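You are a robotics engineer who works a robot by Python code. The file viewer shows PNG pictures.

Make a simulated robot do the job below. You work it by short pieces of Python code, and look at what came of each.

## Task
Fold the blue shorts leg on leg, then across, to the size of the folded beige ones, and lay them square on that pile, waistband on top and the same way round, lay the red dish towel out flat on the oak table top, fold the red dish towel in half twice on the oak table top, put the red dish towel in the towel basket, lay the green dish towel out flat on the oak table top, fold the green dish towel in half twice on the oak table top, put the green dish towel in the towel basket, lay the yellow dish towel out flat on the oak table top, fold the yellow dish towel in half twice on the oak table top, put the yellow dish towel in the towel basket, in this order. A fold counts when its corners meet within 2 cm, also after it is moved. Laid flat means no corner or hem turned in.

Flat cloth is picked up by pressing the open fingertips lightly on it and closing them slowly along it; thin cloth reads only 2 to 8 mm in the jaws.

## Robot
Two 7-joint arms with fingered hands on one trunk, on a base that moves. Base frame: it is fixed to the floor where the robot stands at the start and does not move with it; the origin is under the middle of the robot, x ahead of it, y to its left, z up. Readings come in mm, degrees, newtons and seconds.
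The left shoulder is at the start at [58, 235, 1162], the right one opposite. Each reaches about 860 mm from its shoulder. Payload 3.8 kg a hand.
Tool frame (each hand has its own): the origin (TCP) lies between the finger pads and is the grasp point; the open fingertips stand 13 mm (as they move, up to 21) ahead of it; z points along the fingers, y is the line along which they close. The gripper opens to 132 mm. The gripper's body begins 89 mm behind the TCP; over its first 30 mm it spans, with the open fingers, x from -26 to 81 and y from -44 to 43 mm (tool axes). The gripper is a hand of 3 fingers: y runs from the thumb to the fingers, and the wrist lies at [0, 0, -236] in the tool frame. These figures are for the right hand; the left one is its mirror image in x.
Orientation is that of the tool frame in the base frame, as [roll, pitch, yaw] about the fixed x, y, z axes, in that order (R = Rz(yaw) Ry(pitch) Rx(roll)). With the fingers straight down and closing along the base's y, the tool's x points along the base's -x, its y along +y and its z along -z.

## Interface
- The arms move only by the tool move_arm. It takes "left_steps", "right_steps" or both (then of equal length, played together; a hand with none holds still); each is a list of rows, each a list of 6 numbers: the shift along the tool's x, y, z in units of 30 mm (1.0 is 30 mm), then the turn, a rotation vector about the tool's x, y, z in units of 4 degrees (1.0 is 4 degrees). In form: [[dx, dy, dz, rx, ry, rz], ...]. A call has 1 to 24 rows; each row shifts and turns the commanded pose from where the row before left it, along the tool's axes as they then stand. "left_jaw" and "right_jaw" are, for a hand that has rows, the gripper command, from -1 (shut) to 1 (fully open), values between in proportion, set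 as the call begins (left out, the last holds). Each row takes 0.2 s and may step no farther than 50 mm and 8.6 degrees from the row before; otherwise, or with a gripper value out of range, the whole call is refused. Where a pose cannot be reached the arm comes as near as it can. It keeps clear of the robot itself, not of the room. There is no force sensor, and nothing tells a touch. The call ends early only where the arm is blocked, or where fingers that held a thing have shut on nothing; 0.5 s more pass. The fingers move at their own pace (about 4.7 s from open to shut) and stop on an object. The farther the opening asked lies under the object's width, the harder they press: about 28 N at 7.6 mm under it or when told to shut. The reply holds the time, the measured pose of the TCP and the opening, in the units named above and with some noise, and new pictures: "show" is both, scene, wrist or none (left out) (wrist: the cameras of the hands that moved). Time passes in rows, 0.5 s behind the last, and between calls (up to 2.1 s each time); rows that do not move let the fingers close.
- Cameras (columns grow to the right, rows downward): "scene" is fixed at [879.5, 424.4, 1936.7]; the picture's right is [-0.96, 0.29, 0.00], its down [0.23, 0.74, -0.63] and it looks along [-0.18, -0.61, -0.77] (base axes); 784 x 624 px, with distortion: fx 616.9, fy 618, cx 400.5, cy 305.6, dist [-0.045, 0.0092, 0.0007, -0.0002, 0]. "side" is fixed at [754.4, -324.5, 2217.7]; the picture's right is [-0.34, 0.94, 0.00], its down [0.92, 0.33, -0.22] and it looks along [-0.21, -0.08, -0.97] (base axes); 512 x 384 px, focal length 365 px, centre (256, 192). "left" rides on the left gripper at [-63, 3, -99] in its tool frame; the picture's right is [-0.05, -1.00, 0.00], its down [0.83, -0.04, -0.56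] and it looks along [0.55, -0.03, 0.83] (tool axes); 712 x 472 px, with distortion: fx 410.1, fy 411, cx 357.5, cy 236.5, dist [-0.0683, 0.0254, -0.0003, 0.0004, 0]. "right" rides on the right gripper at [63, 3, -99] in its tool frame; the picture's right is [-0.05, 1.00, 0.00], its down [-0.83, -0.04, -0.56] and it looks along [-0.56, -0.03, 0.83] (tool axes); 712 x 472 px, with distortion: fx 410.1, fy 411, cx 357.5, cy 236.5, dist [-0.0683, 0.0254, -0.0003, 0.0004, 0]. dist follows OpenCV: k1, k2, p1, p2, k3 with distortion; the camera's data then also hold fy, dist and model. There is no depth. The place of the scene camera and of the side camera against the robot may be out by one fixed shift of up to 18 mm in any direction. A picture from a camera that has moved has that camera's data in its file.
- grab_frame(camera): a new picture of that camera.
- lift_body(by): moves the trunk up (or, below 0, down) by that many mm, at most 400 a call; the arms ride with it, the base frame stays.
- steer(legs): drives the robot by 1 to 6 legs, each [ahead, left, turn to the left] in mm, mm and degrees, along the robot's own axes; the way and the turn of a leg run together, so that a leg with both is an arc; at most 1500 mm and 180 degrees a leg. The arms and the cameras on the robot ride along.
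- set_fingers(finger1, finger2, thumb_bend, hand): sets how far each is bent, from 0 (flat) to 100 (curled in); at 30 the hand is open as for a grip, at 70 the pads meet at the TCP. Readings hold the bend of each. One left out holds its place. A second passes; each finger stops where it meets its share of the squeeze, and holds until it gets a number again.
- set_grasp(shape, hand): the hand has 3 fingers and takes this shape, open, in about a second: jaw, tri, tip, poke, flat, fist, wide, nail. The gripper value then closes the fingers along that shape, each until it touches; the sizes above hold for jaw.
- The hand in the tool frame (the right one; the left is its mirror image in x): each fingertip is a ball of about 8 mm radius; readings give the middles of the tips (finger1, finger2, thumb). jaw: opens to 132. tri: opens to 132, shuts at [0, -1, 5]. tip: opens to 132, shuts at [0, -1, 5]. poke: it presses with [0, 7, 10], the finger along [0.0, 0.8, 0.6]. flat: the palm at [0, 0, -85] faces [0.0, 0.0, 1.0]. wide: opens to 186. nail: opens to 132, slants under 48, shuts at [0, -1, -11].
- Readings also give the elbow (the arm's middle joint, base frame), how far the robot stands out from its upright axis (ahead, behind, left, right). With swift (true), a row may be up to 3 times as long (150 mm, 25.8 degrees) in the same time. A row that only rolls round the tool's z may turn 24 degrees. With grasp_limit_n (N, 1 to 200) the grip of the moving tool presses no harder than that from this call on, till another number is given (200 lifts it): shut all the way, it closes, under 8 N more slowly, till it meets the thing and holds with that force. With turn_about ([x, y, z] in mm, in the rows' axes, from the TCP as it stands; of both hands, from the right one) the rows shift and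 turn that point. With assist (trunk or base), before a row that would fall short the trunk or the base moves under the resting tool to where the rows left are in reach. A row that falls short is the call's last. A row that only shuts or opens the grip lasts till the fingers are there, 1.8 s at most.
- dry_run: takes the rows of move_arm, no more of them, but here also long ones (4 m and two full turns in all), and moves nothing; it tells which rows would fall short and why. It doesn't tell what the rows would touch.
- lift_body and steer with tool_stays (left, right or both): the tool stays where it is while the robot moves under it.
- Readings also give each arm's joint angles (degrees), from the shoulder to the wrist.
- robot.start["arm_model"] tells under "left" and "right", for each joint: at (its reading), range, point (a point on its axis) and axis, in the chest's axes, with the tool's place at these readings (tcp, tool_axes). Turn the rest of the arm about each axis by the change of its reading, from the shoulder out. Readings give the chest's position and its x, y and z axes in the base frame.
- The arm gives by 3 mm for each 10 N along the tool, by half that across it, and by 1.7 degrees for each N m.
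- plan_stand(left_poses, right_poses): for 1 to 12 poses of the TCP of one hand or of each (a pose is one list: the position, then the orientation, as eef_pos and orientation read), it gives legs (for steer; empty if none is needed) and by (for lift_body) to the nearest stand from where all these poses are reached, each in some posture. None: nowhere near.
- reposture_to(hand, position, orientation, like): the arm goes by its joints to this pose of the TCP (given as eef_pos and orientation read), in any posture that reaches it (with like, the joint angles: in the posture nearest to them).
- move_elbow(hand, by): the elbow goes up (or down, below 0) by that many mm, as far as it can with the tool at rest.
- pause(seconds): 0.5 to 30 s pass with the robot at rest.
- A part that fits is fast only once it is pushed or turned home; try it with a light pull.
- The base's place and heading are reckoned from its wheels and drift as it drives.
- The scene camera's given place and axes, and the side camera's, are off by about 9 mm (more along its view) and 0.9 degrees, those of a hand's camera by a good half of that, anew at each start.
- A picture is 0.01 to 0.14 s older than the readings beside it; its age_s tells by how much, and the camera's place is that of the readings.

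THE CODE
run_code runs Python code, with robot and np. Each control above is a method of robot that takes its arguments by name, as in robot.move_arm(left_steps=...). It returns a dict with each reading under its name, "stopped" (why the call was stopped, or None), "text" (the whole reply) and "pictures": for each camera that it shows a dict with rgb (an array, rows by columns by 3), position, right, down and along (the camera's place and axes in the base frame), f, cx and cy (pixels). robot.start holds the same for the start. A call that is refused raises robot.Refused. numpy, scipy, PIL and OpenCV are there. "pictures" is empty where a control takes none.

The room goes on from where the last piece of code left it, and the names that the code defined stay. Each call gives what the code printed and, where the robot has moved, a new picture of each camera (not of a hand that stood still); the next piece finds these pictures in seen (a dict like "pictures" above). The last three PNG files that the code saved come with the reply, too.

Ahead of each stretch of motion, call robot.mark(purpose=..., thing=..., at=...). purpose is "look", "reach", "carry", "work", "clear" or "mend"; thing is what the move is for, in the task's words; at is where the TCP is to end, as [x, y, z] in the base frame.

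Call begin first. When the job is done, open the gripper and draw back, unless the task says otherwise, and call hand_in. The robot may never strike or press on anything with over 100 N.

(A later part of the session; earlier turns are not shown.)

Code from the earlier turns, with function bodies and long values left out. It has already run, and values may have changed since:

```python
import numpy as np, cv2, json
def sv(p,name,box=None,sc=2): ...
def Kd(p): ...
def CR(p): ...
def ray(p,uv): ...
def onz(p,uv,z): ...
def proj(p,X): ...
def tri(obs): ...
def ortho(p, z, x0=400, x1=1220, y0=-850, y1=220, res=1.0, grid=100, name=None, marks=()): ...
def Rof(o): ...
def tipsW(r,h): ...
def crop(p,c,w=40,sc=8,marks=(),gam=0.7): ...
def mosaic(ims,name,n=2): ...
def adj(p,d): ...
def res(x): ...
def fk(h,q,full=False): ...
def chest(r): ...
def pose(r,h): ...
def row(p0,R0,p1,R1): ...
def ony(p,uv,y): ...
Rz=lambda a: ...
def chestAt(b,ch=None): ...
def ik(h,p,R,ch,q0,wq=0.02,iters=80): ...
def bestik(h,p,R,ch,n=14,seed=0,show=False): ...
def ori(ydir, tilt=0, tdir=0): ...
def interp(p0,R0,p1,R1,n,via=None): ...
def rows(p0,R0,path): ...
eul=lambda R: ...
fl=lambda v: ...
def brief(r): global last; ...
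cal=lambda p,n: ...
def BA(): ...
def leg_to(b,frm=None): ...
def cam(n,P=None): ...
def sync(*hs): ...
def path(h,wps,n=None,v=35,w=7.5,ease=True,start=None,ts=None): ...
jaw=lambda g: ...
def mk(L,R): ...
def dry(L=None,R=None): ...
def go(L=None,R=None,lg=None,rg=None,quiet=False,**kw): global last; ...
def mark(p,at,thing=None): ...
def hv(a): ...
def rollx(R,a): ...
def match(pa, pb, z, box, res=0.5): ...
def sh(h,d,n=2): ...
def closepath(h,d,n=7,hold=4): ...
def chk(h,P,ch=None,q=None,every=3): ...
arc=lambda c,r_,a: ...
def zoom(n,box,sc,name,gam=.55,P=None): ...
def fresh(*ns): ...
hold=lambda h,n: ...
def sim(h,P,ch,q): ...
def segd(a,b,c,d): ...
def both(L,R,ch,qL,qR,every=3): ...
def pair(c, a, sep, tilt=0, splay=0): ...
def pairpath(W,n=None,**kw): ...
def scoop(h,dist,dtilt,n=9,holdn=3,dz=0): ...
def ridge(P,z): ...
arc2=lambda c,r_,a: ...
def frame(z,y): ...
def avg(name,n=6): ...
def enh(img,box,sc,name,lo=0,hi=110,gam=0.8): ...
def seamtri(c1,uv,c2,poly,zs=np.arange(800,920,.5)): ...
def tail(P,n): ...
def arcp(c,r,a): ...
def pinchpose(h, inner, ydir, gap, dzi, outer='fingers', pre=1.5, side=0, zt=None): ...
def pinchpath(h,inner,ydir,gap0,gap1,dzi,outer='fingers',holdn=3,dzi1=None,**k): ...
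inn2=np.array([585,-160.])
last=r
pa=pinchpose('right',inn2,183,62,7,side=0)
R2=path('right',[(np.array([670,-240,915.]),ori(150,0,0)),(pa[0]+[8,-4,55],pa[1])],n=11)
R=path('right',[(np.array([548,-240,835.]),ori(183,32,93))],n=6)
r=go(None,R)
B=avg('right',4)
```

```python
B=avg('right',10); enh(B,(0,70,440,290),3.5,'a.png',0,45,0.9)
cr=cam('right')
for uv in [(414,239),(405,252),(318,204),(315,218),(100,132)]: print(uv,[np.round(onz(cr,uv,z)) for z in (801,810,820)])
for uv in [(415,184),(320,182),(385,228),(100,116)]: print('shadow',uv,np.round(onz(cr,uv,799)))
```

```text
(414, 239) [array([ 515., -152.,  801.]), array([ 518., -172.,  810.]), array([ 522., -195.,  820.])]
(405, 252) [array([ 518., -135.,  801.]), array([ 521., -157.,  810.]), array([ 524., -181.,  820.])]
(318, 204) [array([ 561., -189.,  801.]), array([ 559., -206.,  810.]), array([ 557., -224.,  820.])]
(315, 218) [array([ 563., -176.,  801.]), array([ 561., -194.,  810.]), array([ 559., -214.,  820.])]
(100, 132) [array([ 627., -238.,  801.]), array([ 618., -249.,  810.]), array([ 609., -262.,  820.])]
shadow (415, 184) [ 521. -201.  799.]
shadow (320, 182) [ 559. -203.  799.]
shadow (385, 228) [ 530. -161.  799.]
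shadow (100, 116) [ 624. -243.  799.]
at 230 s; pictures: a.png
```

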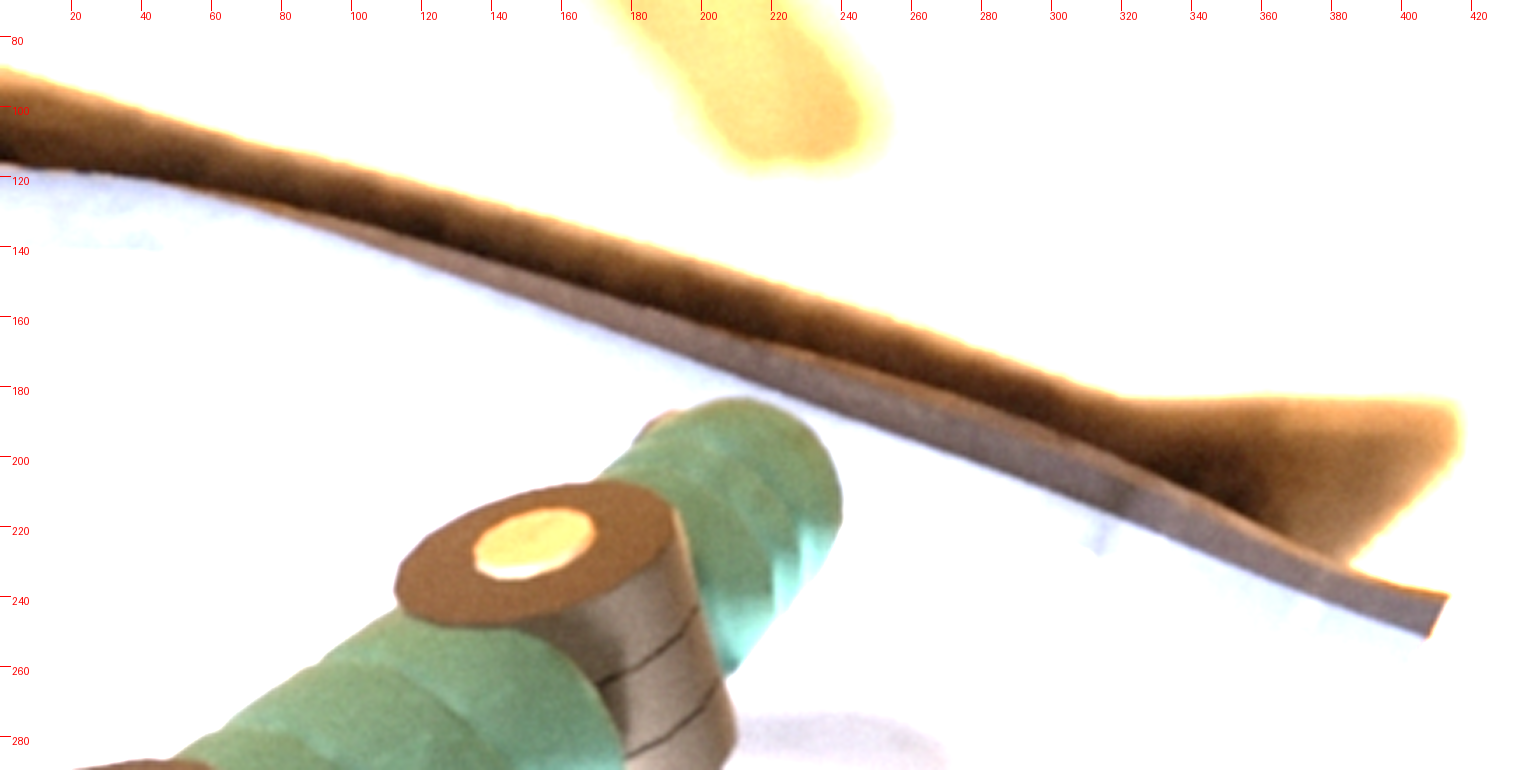

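```python
inn2=np.array([587,-158.])
pa=pinchpose('right',inn2,177,62,7)
mark('reach',pa[0])
R=path('right',[(np.array([548,-200,862.]),ori(180,14,85)),(pa[0]+[0,0,32],pa[1]),pa],n=9)
print(dry(None,R))
r=go(None,R)
B=avg('right',2); enh(B,(0,0,712,472),2,'a.png',10,120)
```

```text
every row is in reach
True
t 231.8 stopped None base [233.2, -152.2, 5.5] chest [247.7, -152.6, 1150.8] trunk [-445.0, 37.0]
  left [575.5, -42.7, 835.1] [165.8, -0.4, -93.1] gap 0.8 q [ 88.  46. -78. 111. -87.  86.  75.] el [ 551.  239. 1110.]
  right [546.1, -156.4, 815.3] [-175.1, -0.3, -92.8] gap 61.6 q [102.  37. -97. 127.  72. -73. -56.] el [ 639. -409. 1158.]
  err right [-1.5 -0.5  2.6] [-0.3  0.2  0.2] gap 61.6 tipz [807.2 807.1 815.6]
at 232 s; pictures: scene, right, side, a.png
```

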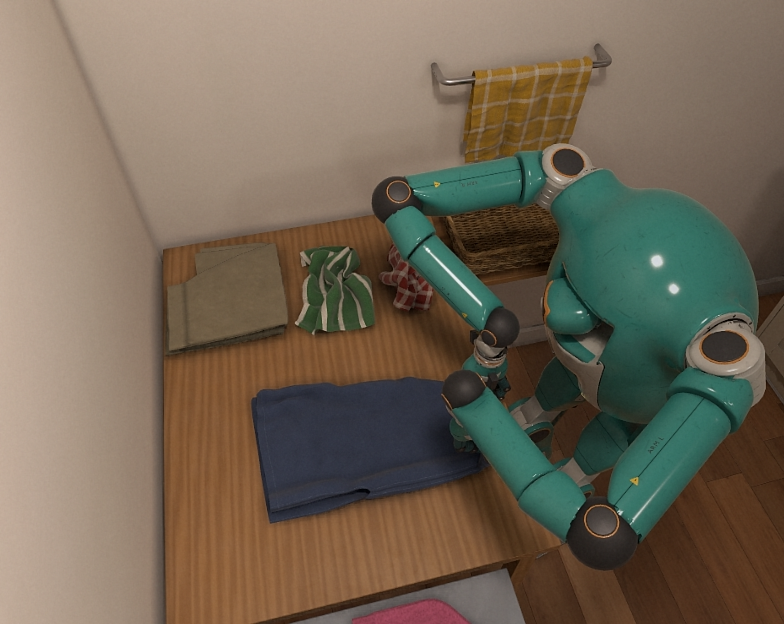

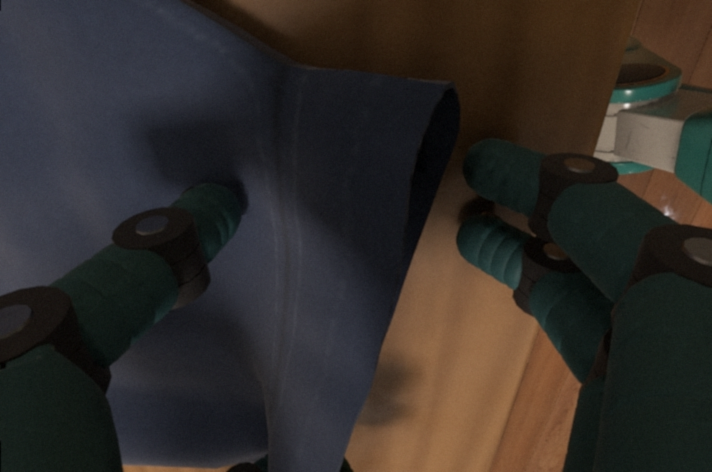

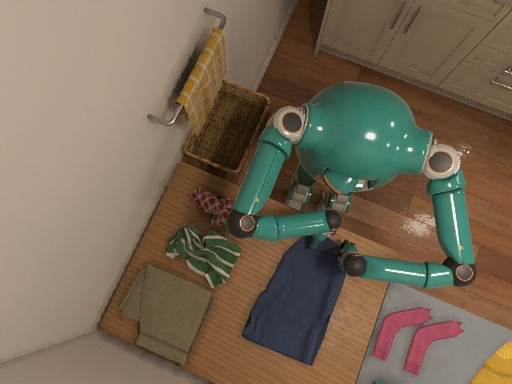

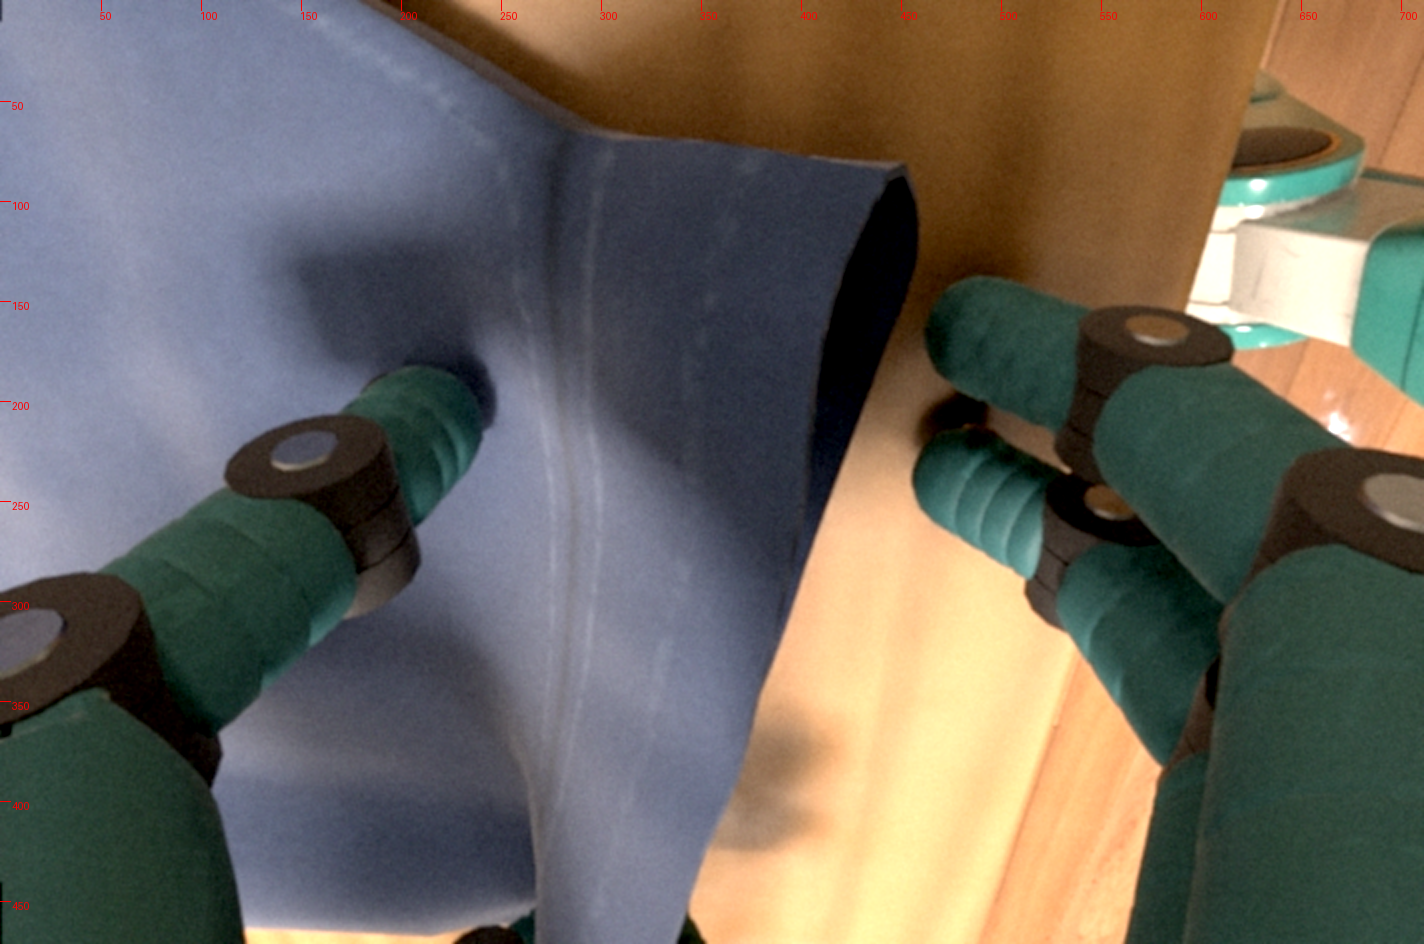

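```python
r=go(None,pinchpath('right',inn2,177,62,8,7,dzi1=6,zt=807),rg=0)
print(last['right_fingertips'])
B=avg('right',2); enh(B,(0,0,712,472),2,'a.png',10,120)
```

```text
t 236.3 stopped None base [233.3, -152.1, 5.5] chest [248.0, -152.4, 1150.6] trunk [-445.0, 37.0]
  left [575.6, -42.7, 835.2] [165.8, -0.4, -93.1] gap 0.8 q [ 88.  46. -78. 111. -87.  86.  75.] el [ 551.  239. 1110.]
  right [572.3, -157.1, 814.2] [-165.8, -0.1, -92.9] gap 0.4 q [103.  35. -99. 128.  63. -77. -51.] el [ 639. -399. 1160.]
  err right [-1.7  0.2  1.3] [-0.1 -0.   0.1] gap 0.4 tipz [806.4 806.2 811.8]
[[11.6, 11.1, 5.3], [-11.9, 11.9, 5.2], [0.4, -9.0, 4.8]]
at 237 s; pictures: scene, right, side, a.png
```

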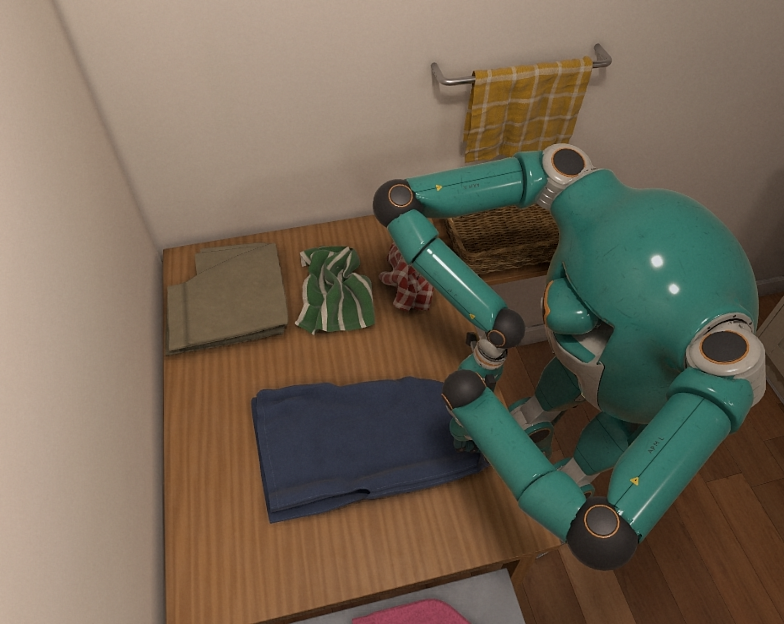

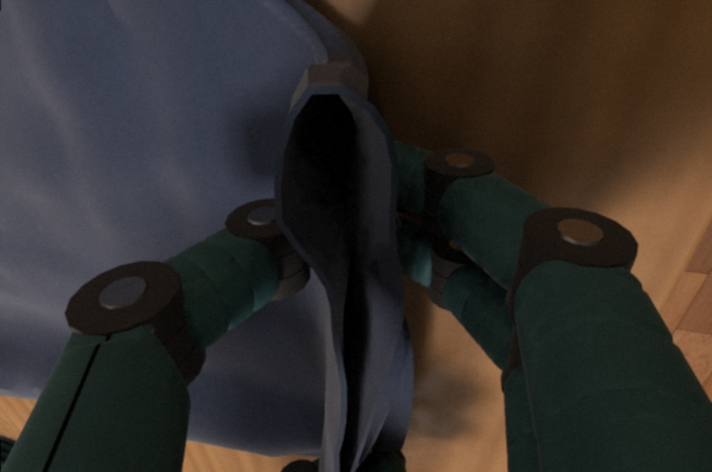

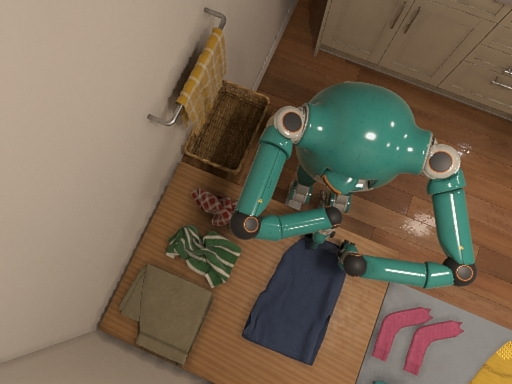

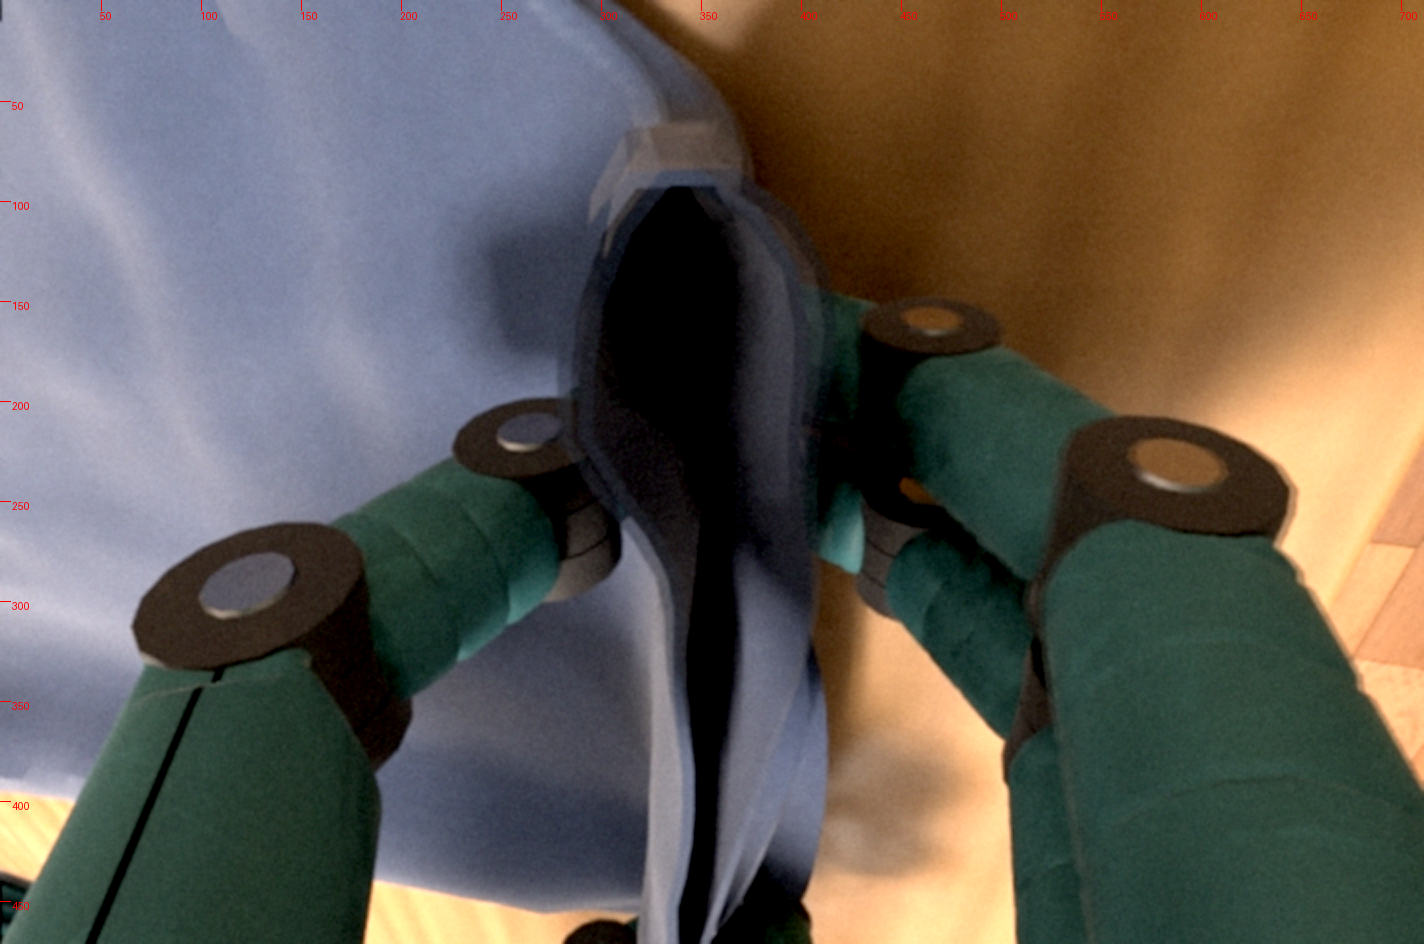

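```python
mark('work',[680,-150,985])
L=path('left',[(np.array([603,-41,895.]),ori(177,8,180)),(np.array([682,-37,985.]),ori(179,4,180))],n=9)
R=path('right',[(np.array([600,-156,892.]),ori(177,4,0)),(np.array([679,-152,985.]),ori(179,4,180))],n=9)
print(dry(L,R))
r=go(L,R); print(last['left_fingertips'],last['right_fingertips'])
A=avg('scene',2); enh(A,(220,340,540,560),4.5,'a.png',10,120)
S=avg('side',2); enh(S,(220,210,400,384),6,'b.png',10,160)
```

```text
every row is in reach
True
t 239.8 stopped None base [233.3, -152.1, 5.5] chest [249.0, -152.2, 1149.7] trunk [-445.0, 37.0]
  left [682.8, -36.3, 985.5] [176.0, 0.0, -91.1] gap 0.4 q [104.  48. -69.  98. -80.  96.  67.] el [ 560.  227. 1195.]
  right [678.4, -151.9, 985.0] [176.0, -0.1, -91.1] gap 0.4 q [114.  47. -82. 100. 108. -85. -97.] el [ 625. -442. 1243.]
  err left [0.8 0.7 0.5] [ 0.1 -0.  -0.1] gap 0.4 tipz [981.6 982.6 980.7]
  err right [-0.6  0.1  0. ] [-0.   0.  -0.1] gap 0.4 tipz [980.8 981.4 981.6]
[[-11.5, 8.3, 4.5], [12.4, 9.6, 3.6], [-0.3, -7.6, 4.3]] [[12.1, 7.9, 4.8], [-12.5, 10.1, 4.3], [0.1, -5.5, 3.0]]
at 240 s; pictures: scene, right, left, side, a.png, b.png
```

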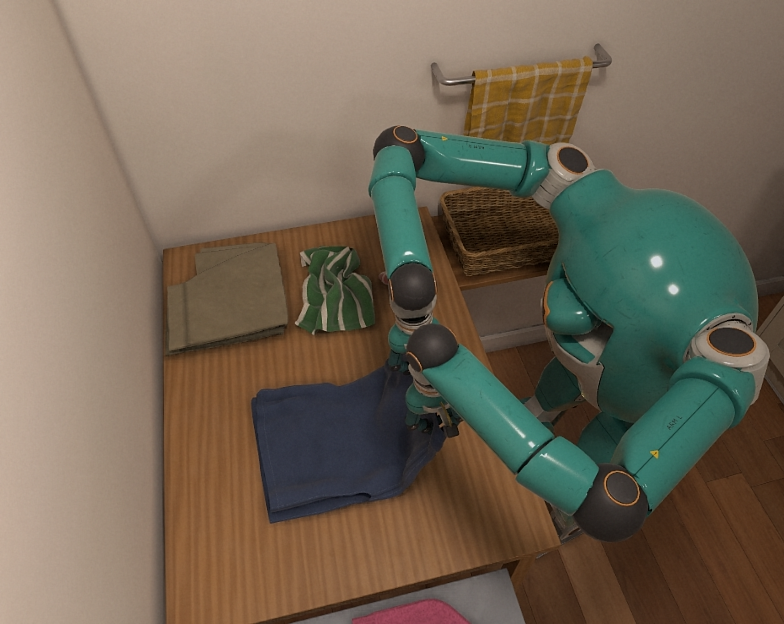

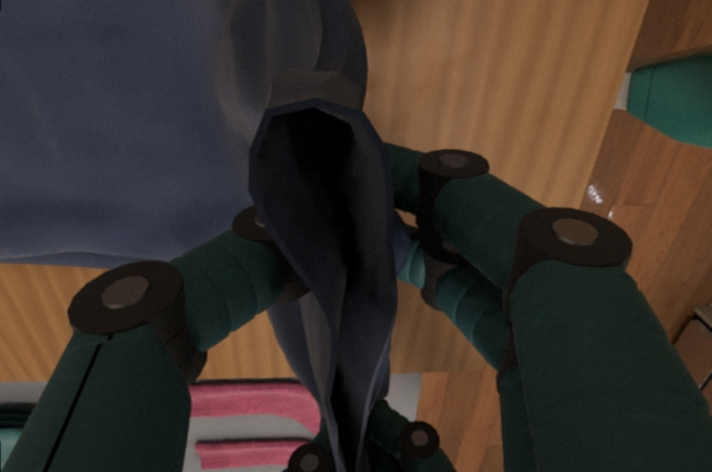

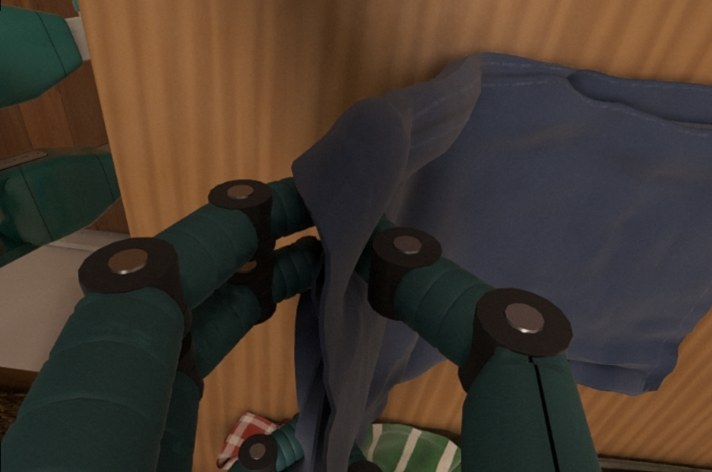

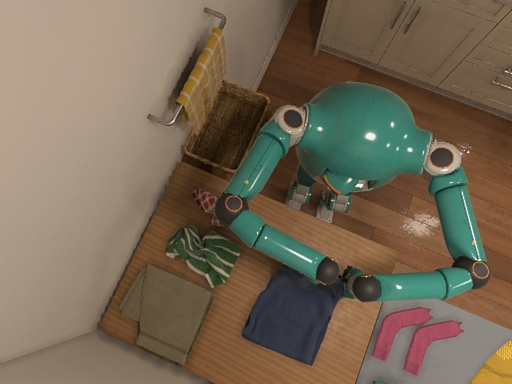

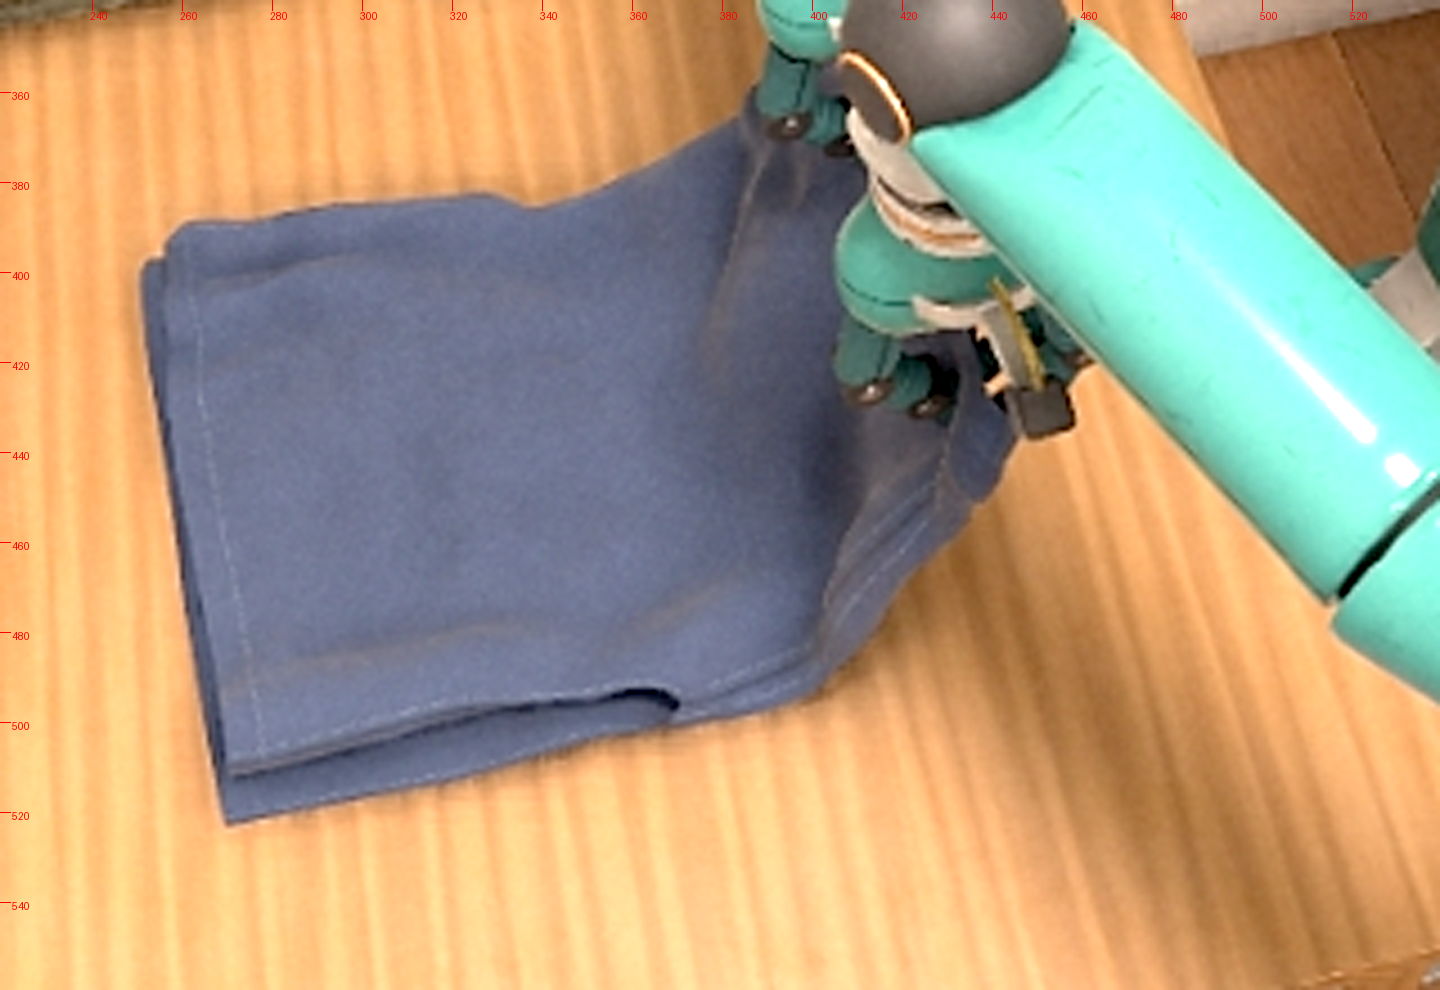

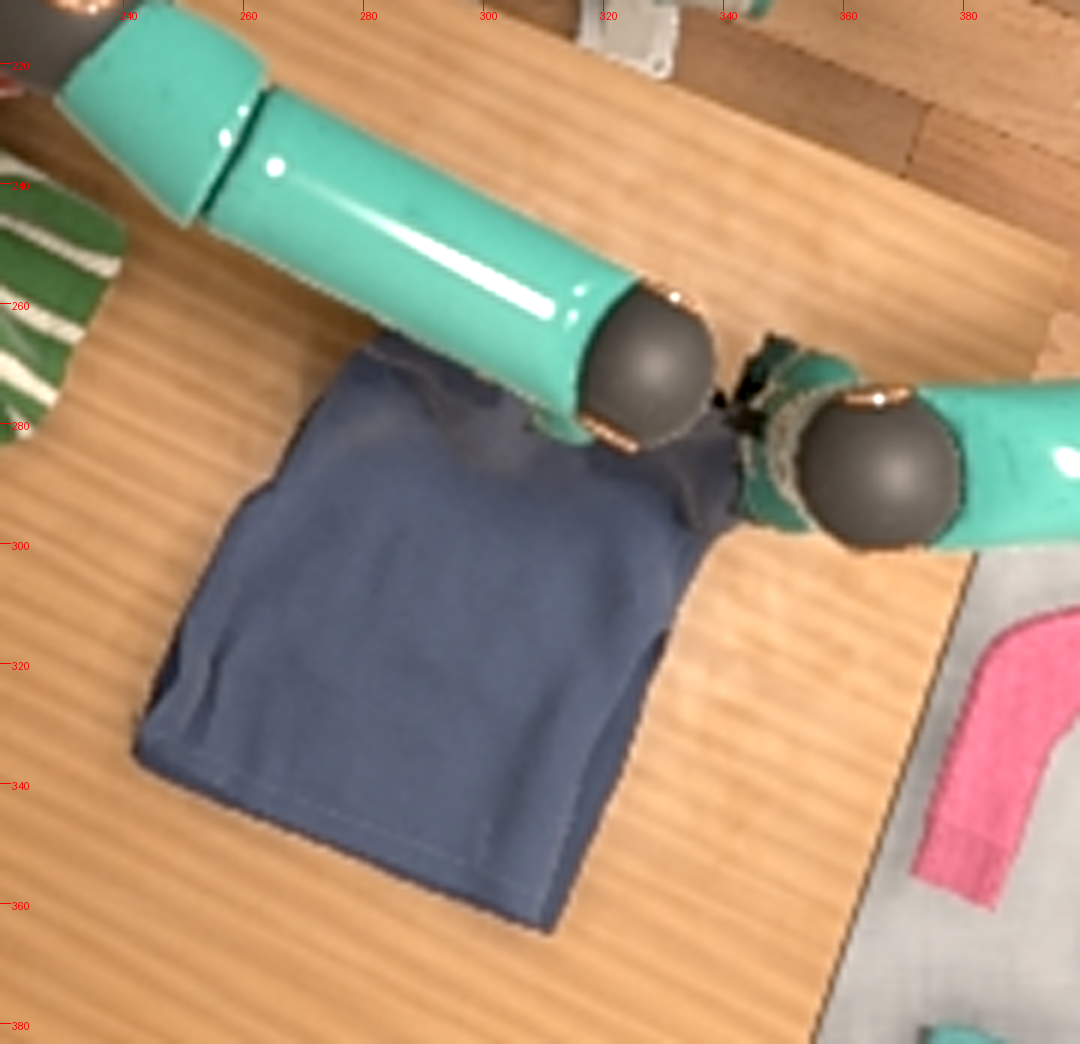

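```python
mark('work',[1005,-178,838])
r=robot.steer(legs=[leg_to((346,-142,1.0))]); last=r; sync(); brief(r)
L=path('left',[(np.array([900,-58,965.]),ori(177,0,0)),(np.array([980,-64,880.]),ori(177,8,-10))],n=9)
R=path('right',[(np.array([897,-173,965.]),ori(177,0,0)),(np.array([977,-179,880.]),ori(177,8,10))],n=9)
print(dry(L,R))
```

```text
t 241.6 stopped None base [352.8, -142.8, 1.1] chest [362.8, -142.7, 1150.0] trunk [-445.0, 37.0]
  left [803.5, -60.7, 985.0] [176.1, 0.1, -95.5] gap 0.8 q [103.  48. -69.  99. -80.  96.  67.] el [ 703.  211. 1195.]
  right [790.4, -175.5, 985.2] [176.1, -0.1, -95.5] gap 0.4 q [114.  47. -82. 100. 108. -85. -97.] el [ 715. -461. 1243.]
every row is in reach
True
at 242 s; pictures: scene, right, left, side
```

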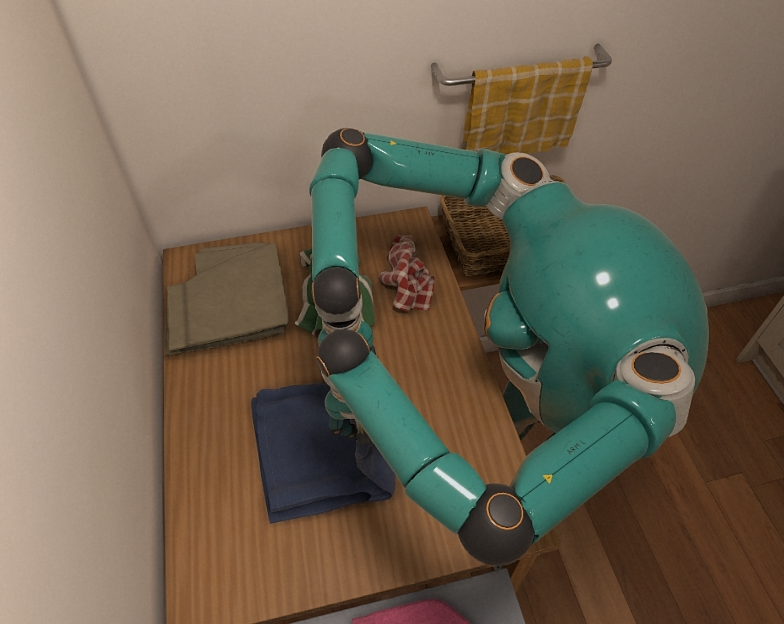

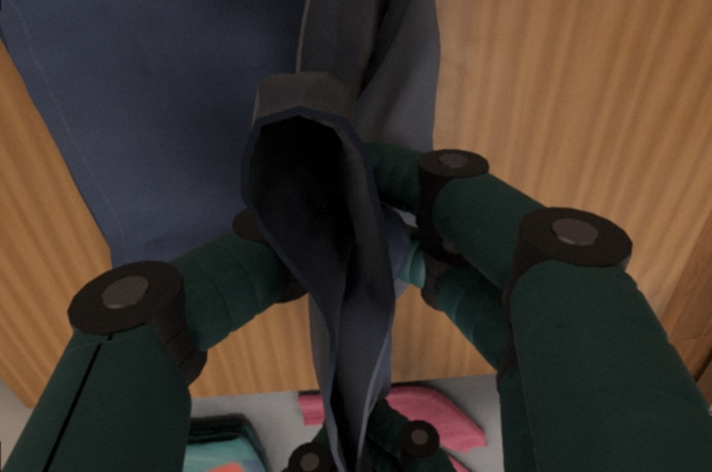

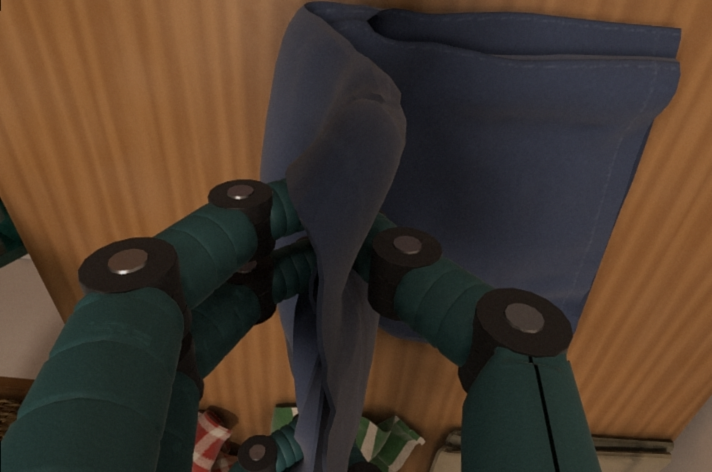

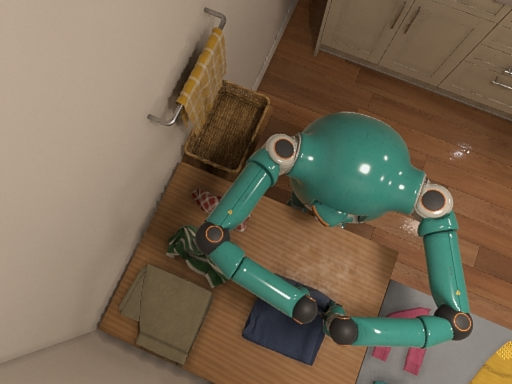

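```python
cl=cam('left'); cs=cam('scene')
print(np.round(onz(cl,(680,28),804)), np.round(onz(cs,(270,522),804)), np.round(onz(cl,(679,60),815)),np.round(onz(cs,(270,511),815)))
r=go(L,R); print(last['left_fingertips'],last['right_fingertips'])
A=avg('scene',2); enh(A,(200,340,440,560),6,'a.png',10,120)
S=avg('side',2); enh(S,(220,240,380,384),6,'b.png',10,160)
```

```text
[994. -26. 804.] [988. -21. 804.] [993. -42. 815.] [984. -37. 815.]
t 244.0 stopped None base [353.1, -142.8, 1.1] chest [363.2, -142.6, 1149.9] trunk [-445.0, 37.0]
  left [980.4, -64.5, 879.7] [-172.3, -0.9, -93.1] gap 0.8 q [ 98.  32. -75.  59. -96.  79.  44.] el [ 724.  136. 1137.]
  right [978.2, -179.0, 879.2] [-172.2, 1.7, -92.9] gap 0.4 q [ 104.   31.  -86.   59.   93.  -74. -125.] el [ 737. -392. 1163.]
  err left [ 0.4 -0.5 -0.3] [ 0.1  0.2 -0. ] gap 0.8 tipz [873.9 875.  876.5]
  err right [ 1.2  0.  -0.8] [-0.1  0.  -0. ] gap 0.4 tipz [873.  873.9 876.9]
[[-11.5, 8.3, 4.5], [12.0, 7.3, 3.9], [-0.3, -7.6, 4.3]] [[12.1, 7.9, 4.8], [-12.5, 10.1, 4.3], [-0.1, -5.9, 3.1]]
at 245 s; pictures: scene, right, left, side, a.png, b.png
```

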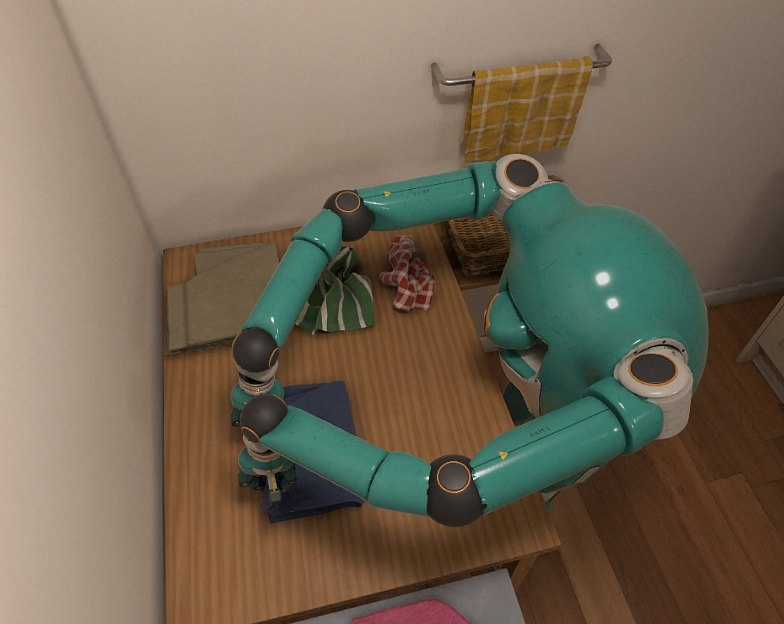

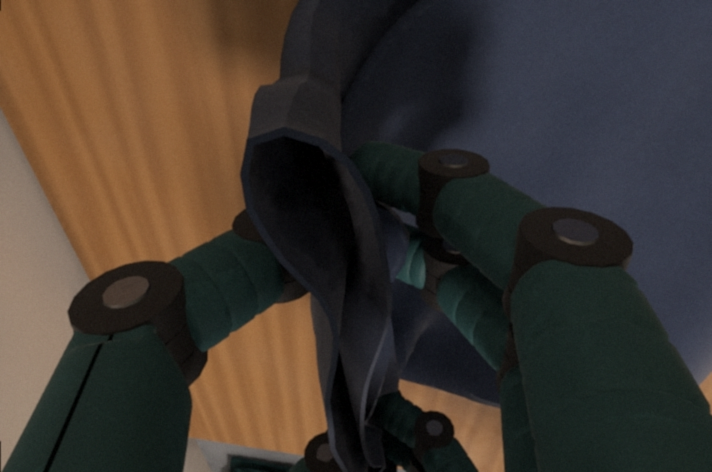

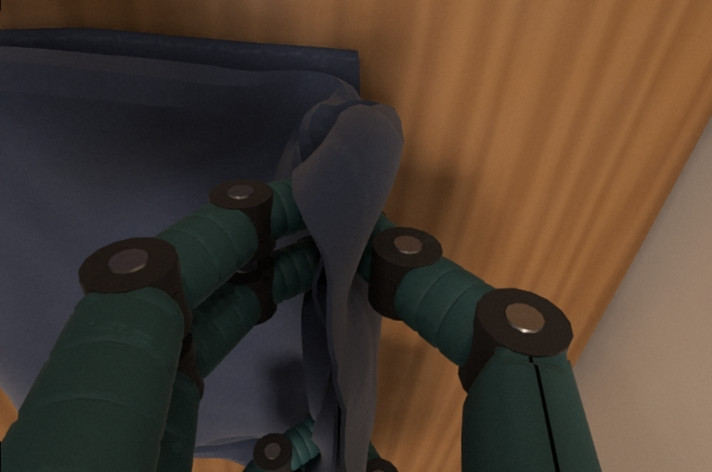

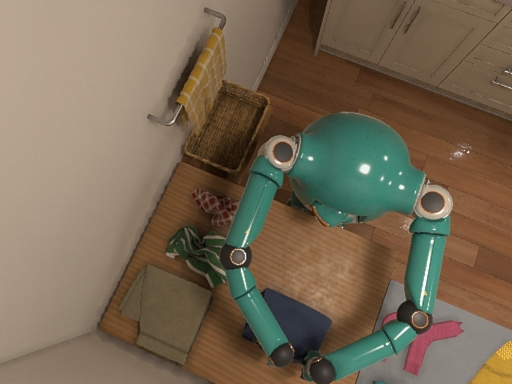

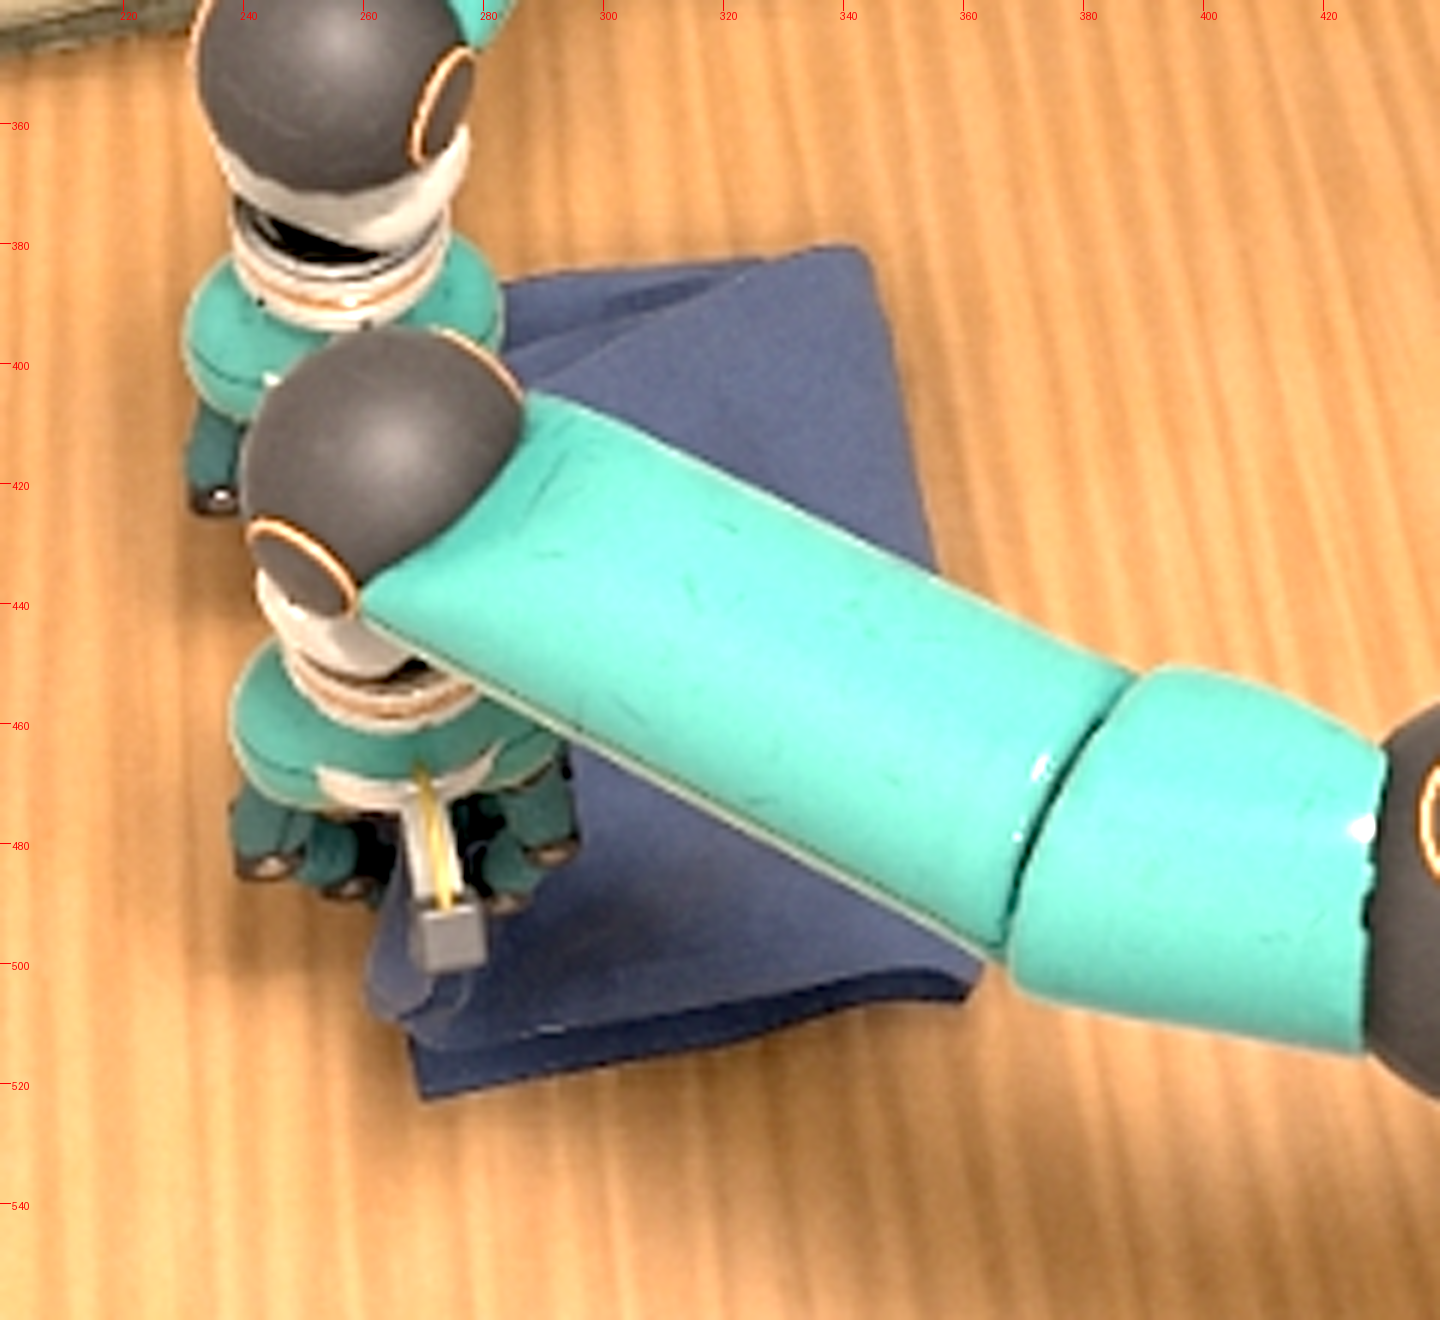

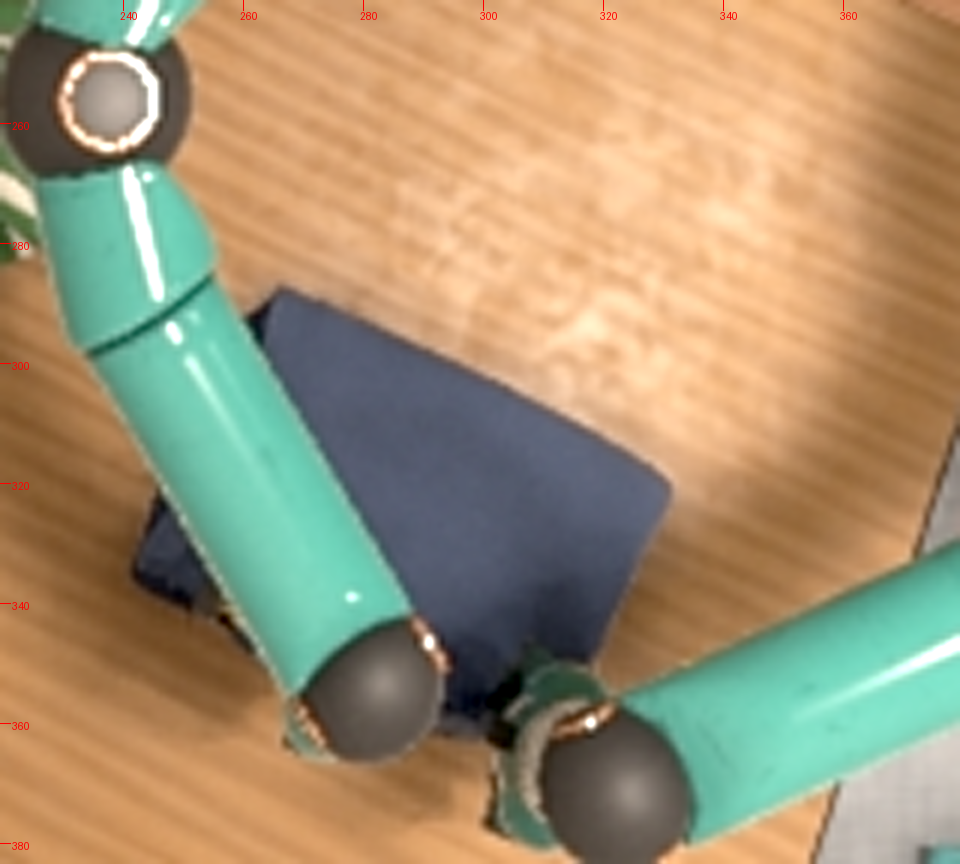

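```python
cs=cam('scene'); sd=cam('side')
print(tri([(sd,(266.5,287.5)),(cs,(343,382))]), tri([(sd,(331,321)),(cs,(363,501))]))
for uv in [(266.5,287.5),(285,295),(300,302),(315,310),(329,318)]: print(np.round(onz(sd,uv,818)))
print(np.round(onz(cs,(360,506),803)),np.round(onz(cs,(270,523),803)),np.round(onz(sd,(242,335),808)))
print('beige', [np.round(onz(cs,uv,820)) for uv in [(287,322),(277,243),(167,350),(168,287),(196,249)]])
```

```text
(array([ 792.6, -264.8,  822. ]), [0.27567263409428777, 0.27567263409450005]) (array([819.5,  -6.1, 821.8]), [3.2971996866536872, 3.2971996866537205])
[ 792. -265.  818.]
[ 794. -192.  818.]
[ 799. -132.  818.]
[807. -72. 818.]
[816. -16. 818.]
[823.  -5. 803.] [989. -20. 803.] [ 979. -291.  808.]
beige [array([ 878., -455.,  820.]), array([ 859., -710.,  820.]), array([1143., -452.,  820.]), array([1131., -637.,  820.]), array([1057., -745.,  820.])]
at 245 s; pictures: none, as the robot has not moved
```

```python
mark('mend',[1012,-172,836])
L=path('left',[(np.array([875,-56,985.]),ori(177,2,0)),(np.array([793,-50,1012.]),ori(177,0,0))],n=8)
R=path('right',[(np.array([875,-171,985.]),ori(177,2,0)),(np.array([790,-165,1012.]),ori(177,0,0))],n=8)
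L+=path('left',[(np.array([900,-54,925.]),ori(177,3,0)),(np.array([985,-57,852.]),ori(177,9,-10))],n=9,start=L[-1])
R+=path('right',[(np.array([900,-169,933.]),ori(177,3,0)),(np.array([985,-172,857.]),ori(177,9,10))],n=9,start=R[-1])
print(dry(L,R))
r=go(L,R); print(last['left_fingertips'],last['right_fingertips'])
A=avg('scene',2); enh(A,(200,340,440,560),6,'a.png',10,120)
S=avg('side',2); enh(S,(220,240,380,384),6,'b.png',10,160)
```

```text
every row is in reach
True
t 249.6 stopped None base [353.0, -142.8, 1.1] chest [362.8, -142.6, 1150.4] trunk [-445.0, 37.0]
  left [984.7, -57.1, 851.9] [-171.0, -1.1, -93.0] gap 0.8 q [ 95.  32. -75.  59. -99.  76.  44.] el [ 721.  140. 1121.]
  right [985.4, -171.8, 856.1] [-171.4, 2.1, -92.7] gap 0.4 q [ 103.   28.  -88.   55.   92.  -70. -127.] el [ 736. -379. 1150.]
  err left [-0.3 -0.1 -0.1] [-0.  -0.1  0.1] gap 0.8 tipz [845.9 847.1 848.8]
  err right [ 0.4  0.2 -0.9] [0.1 0.2 0.2] gap 0.4 tipz [849.7 850.8 854.2]
[[-11.5, 8.3, 4.5], [12.0, 7.3, 3.9], [-0.3, -7.6, 4.3]] [[12.1, 7.9, 4.8], [-12.5, 10.1, 4.3], [0.4, -6.1, 2.8]]
at 250 s; pictures: scene, right, left, side, a.png, b.png
```

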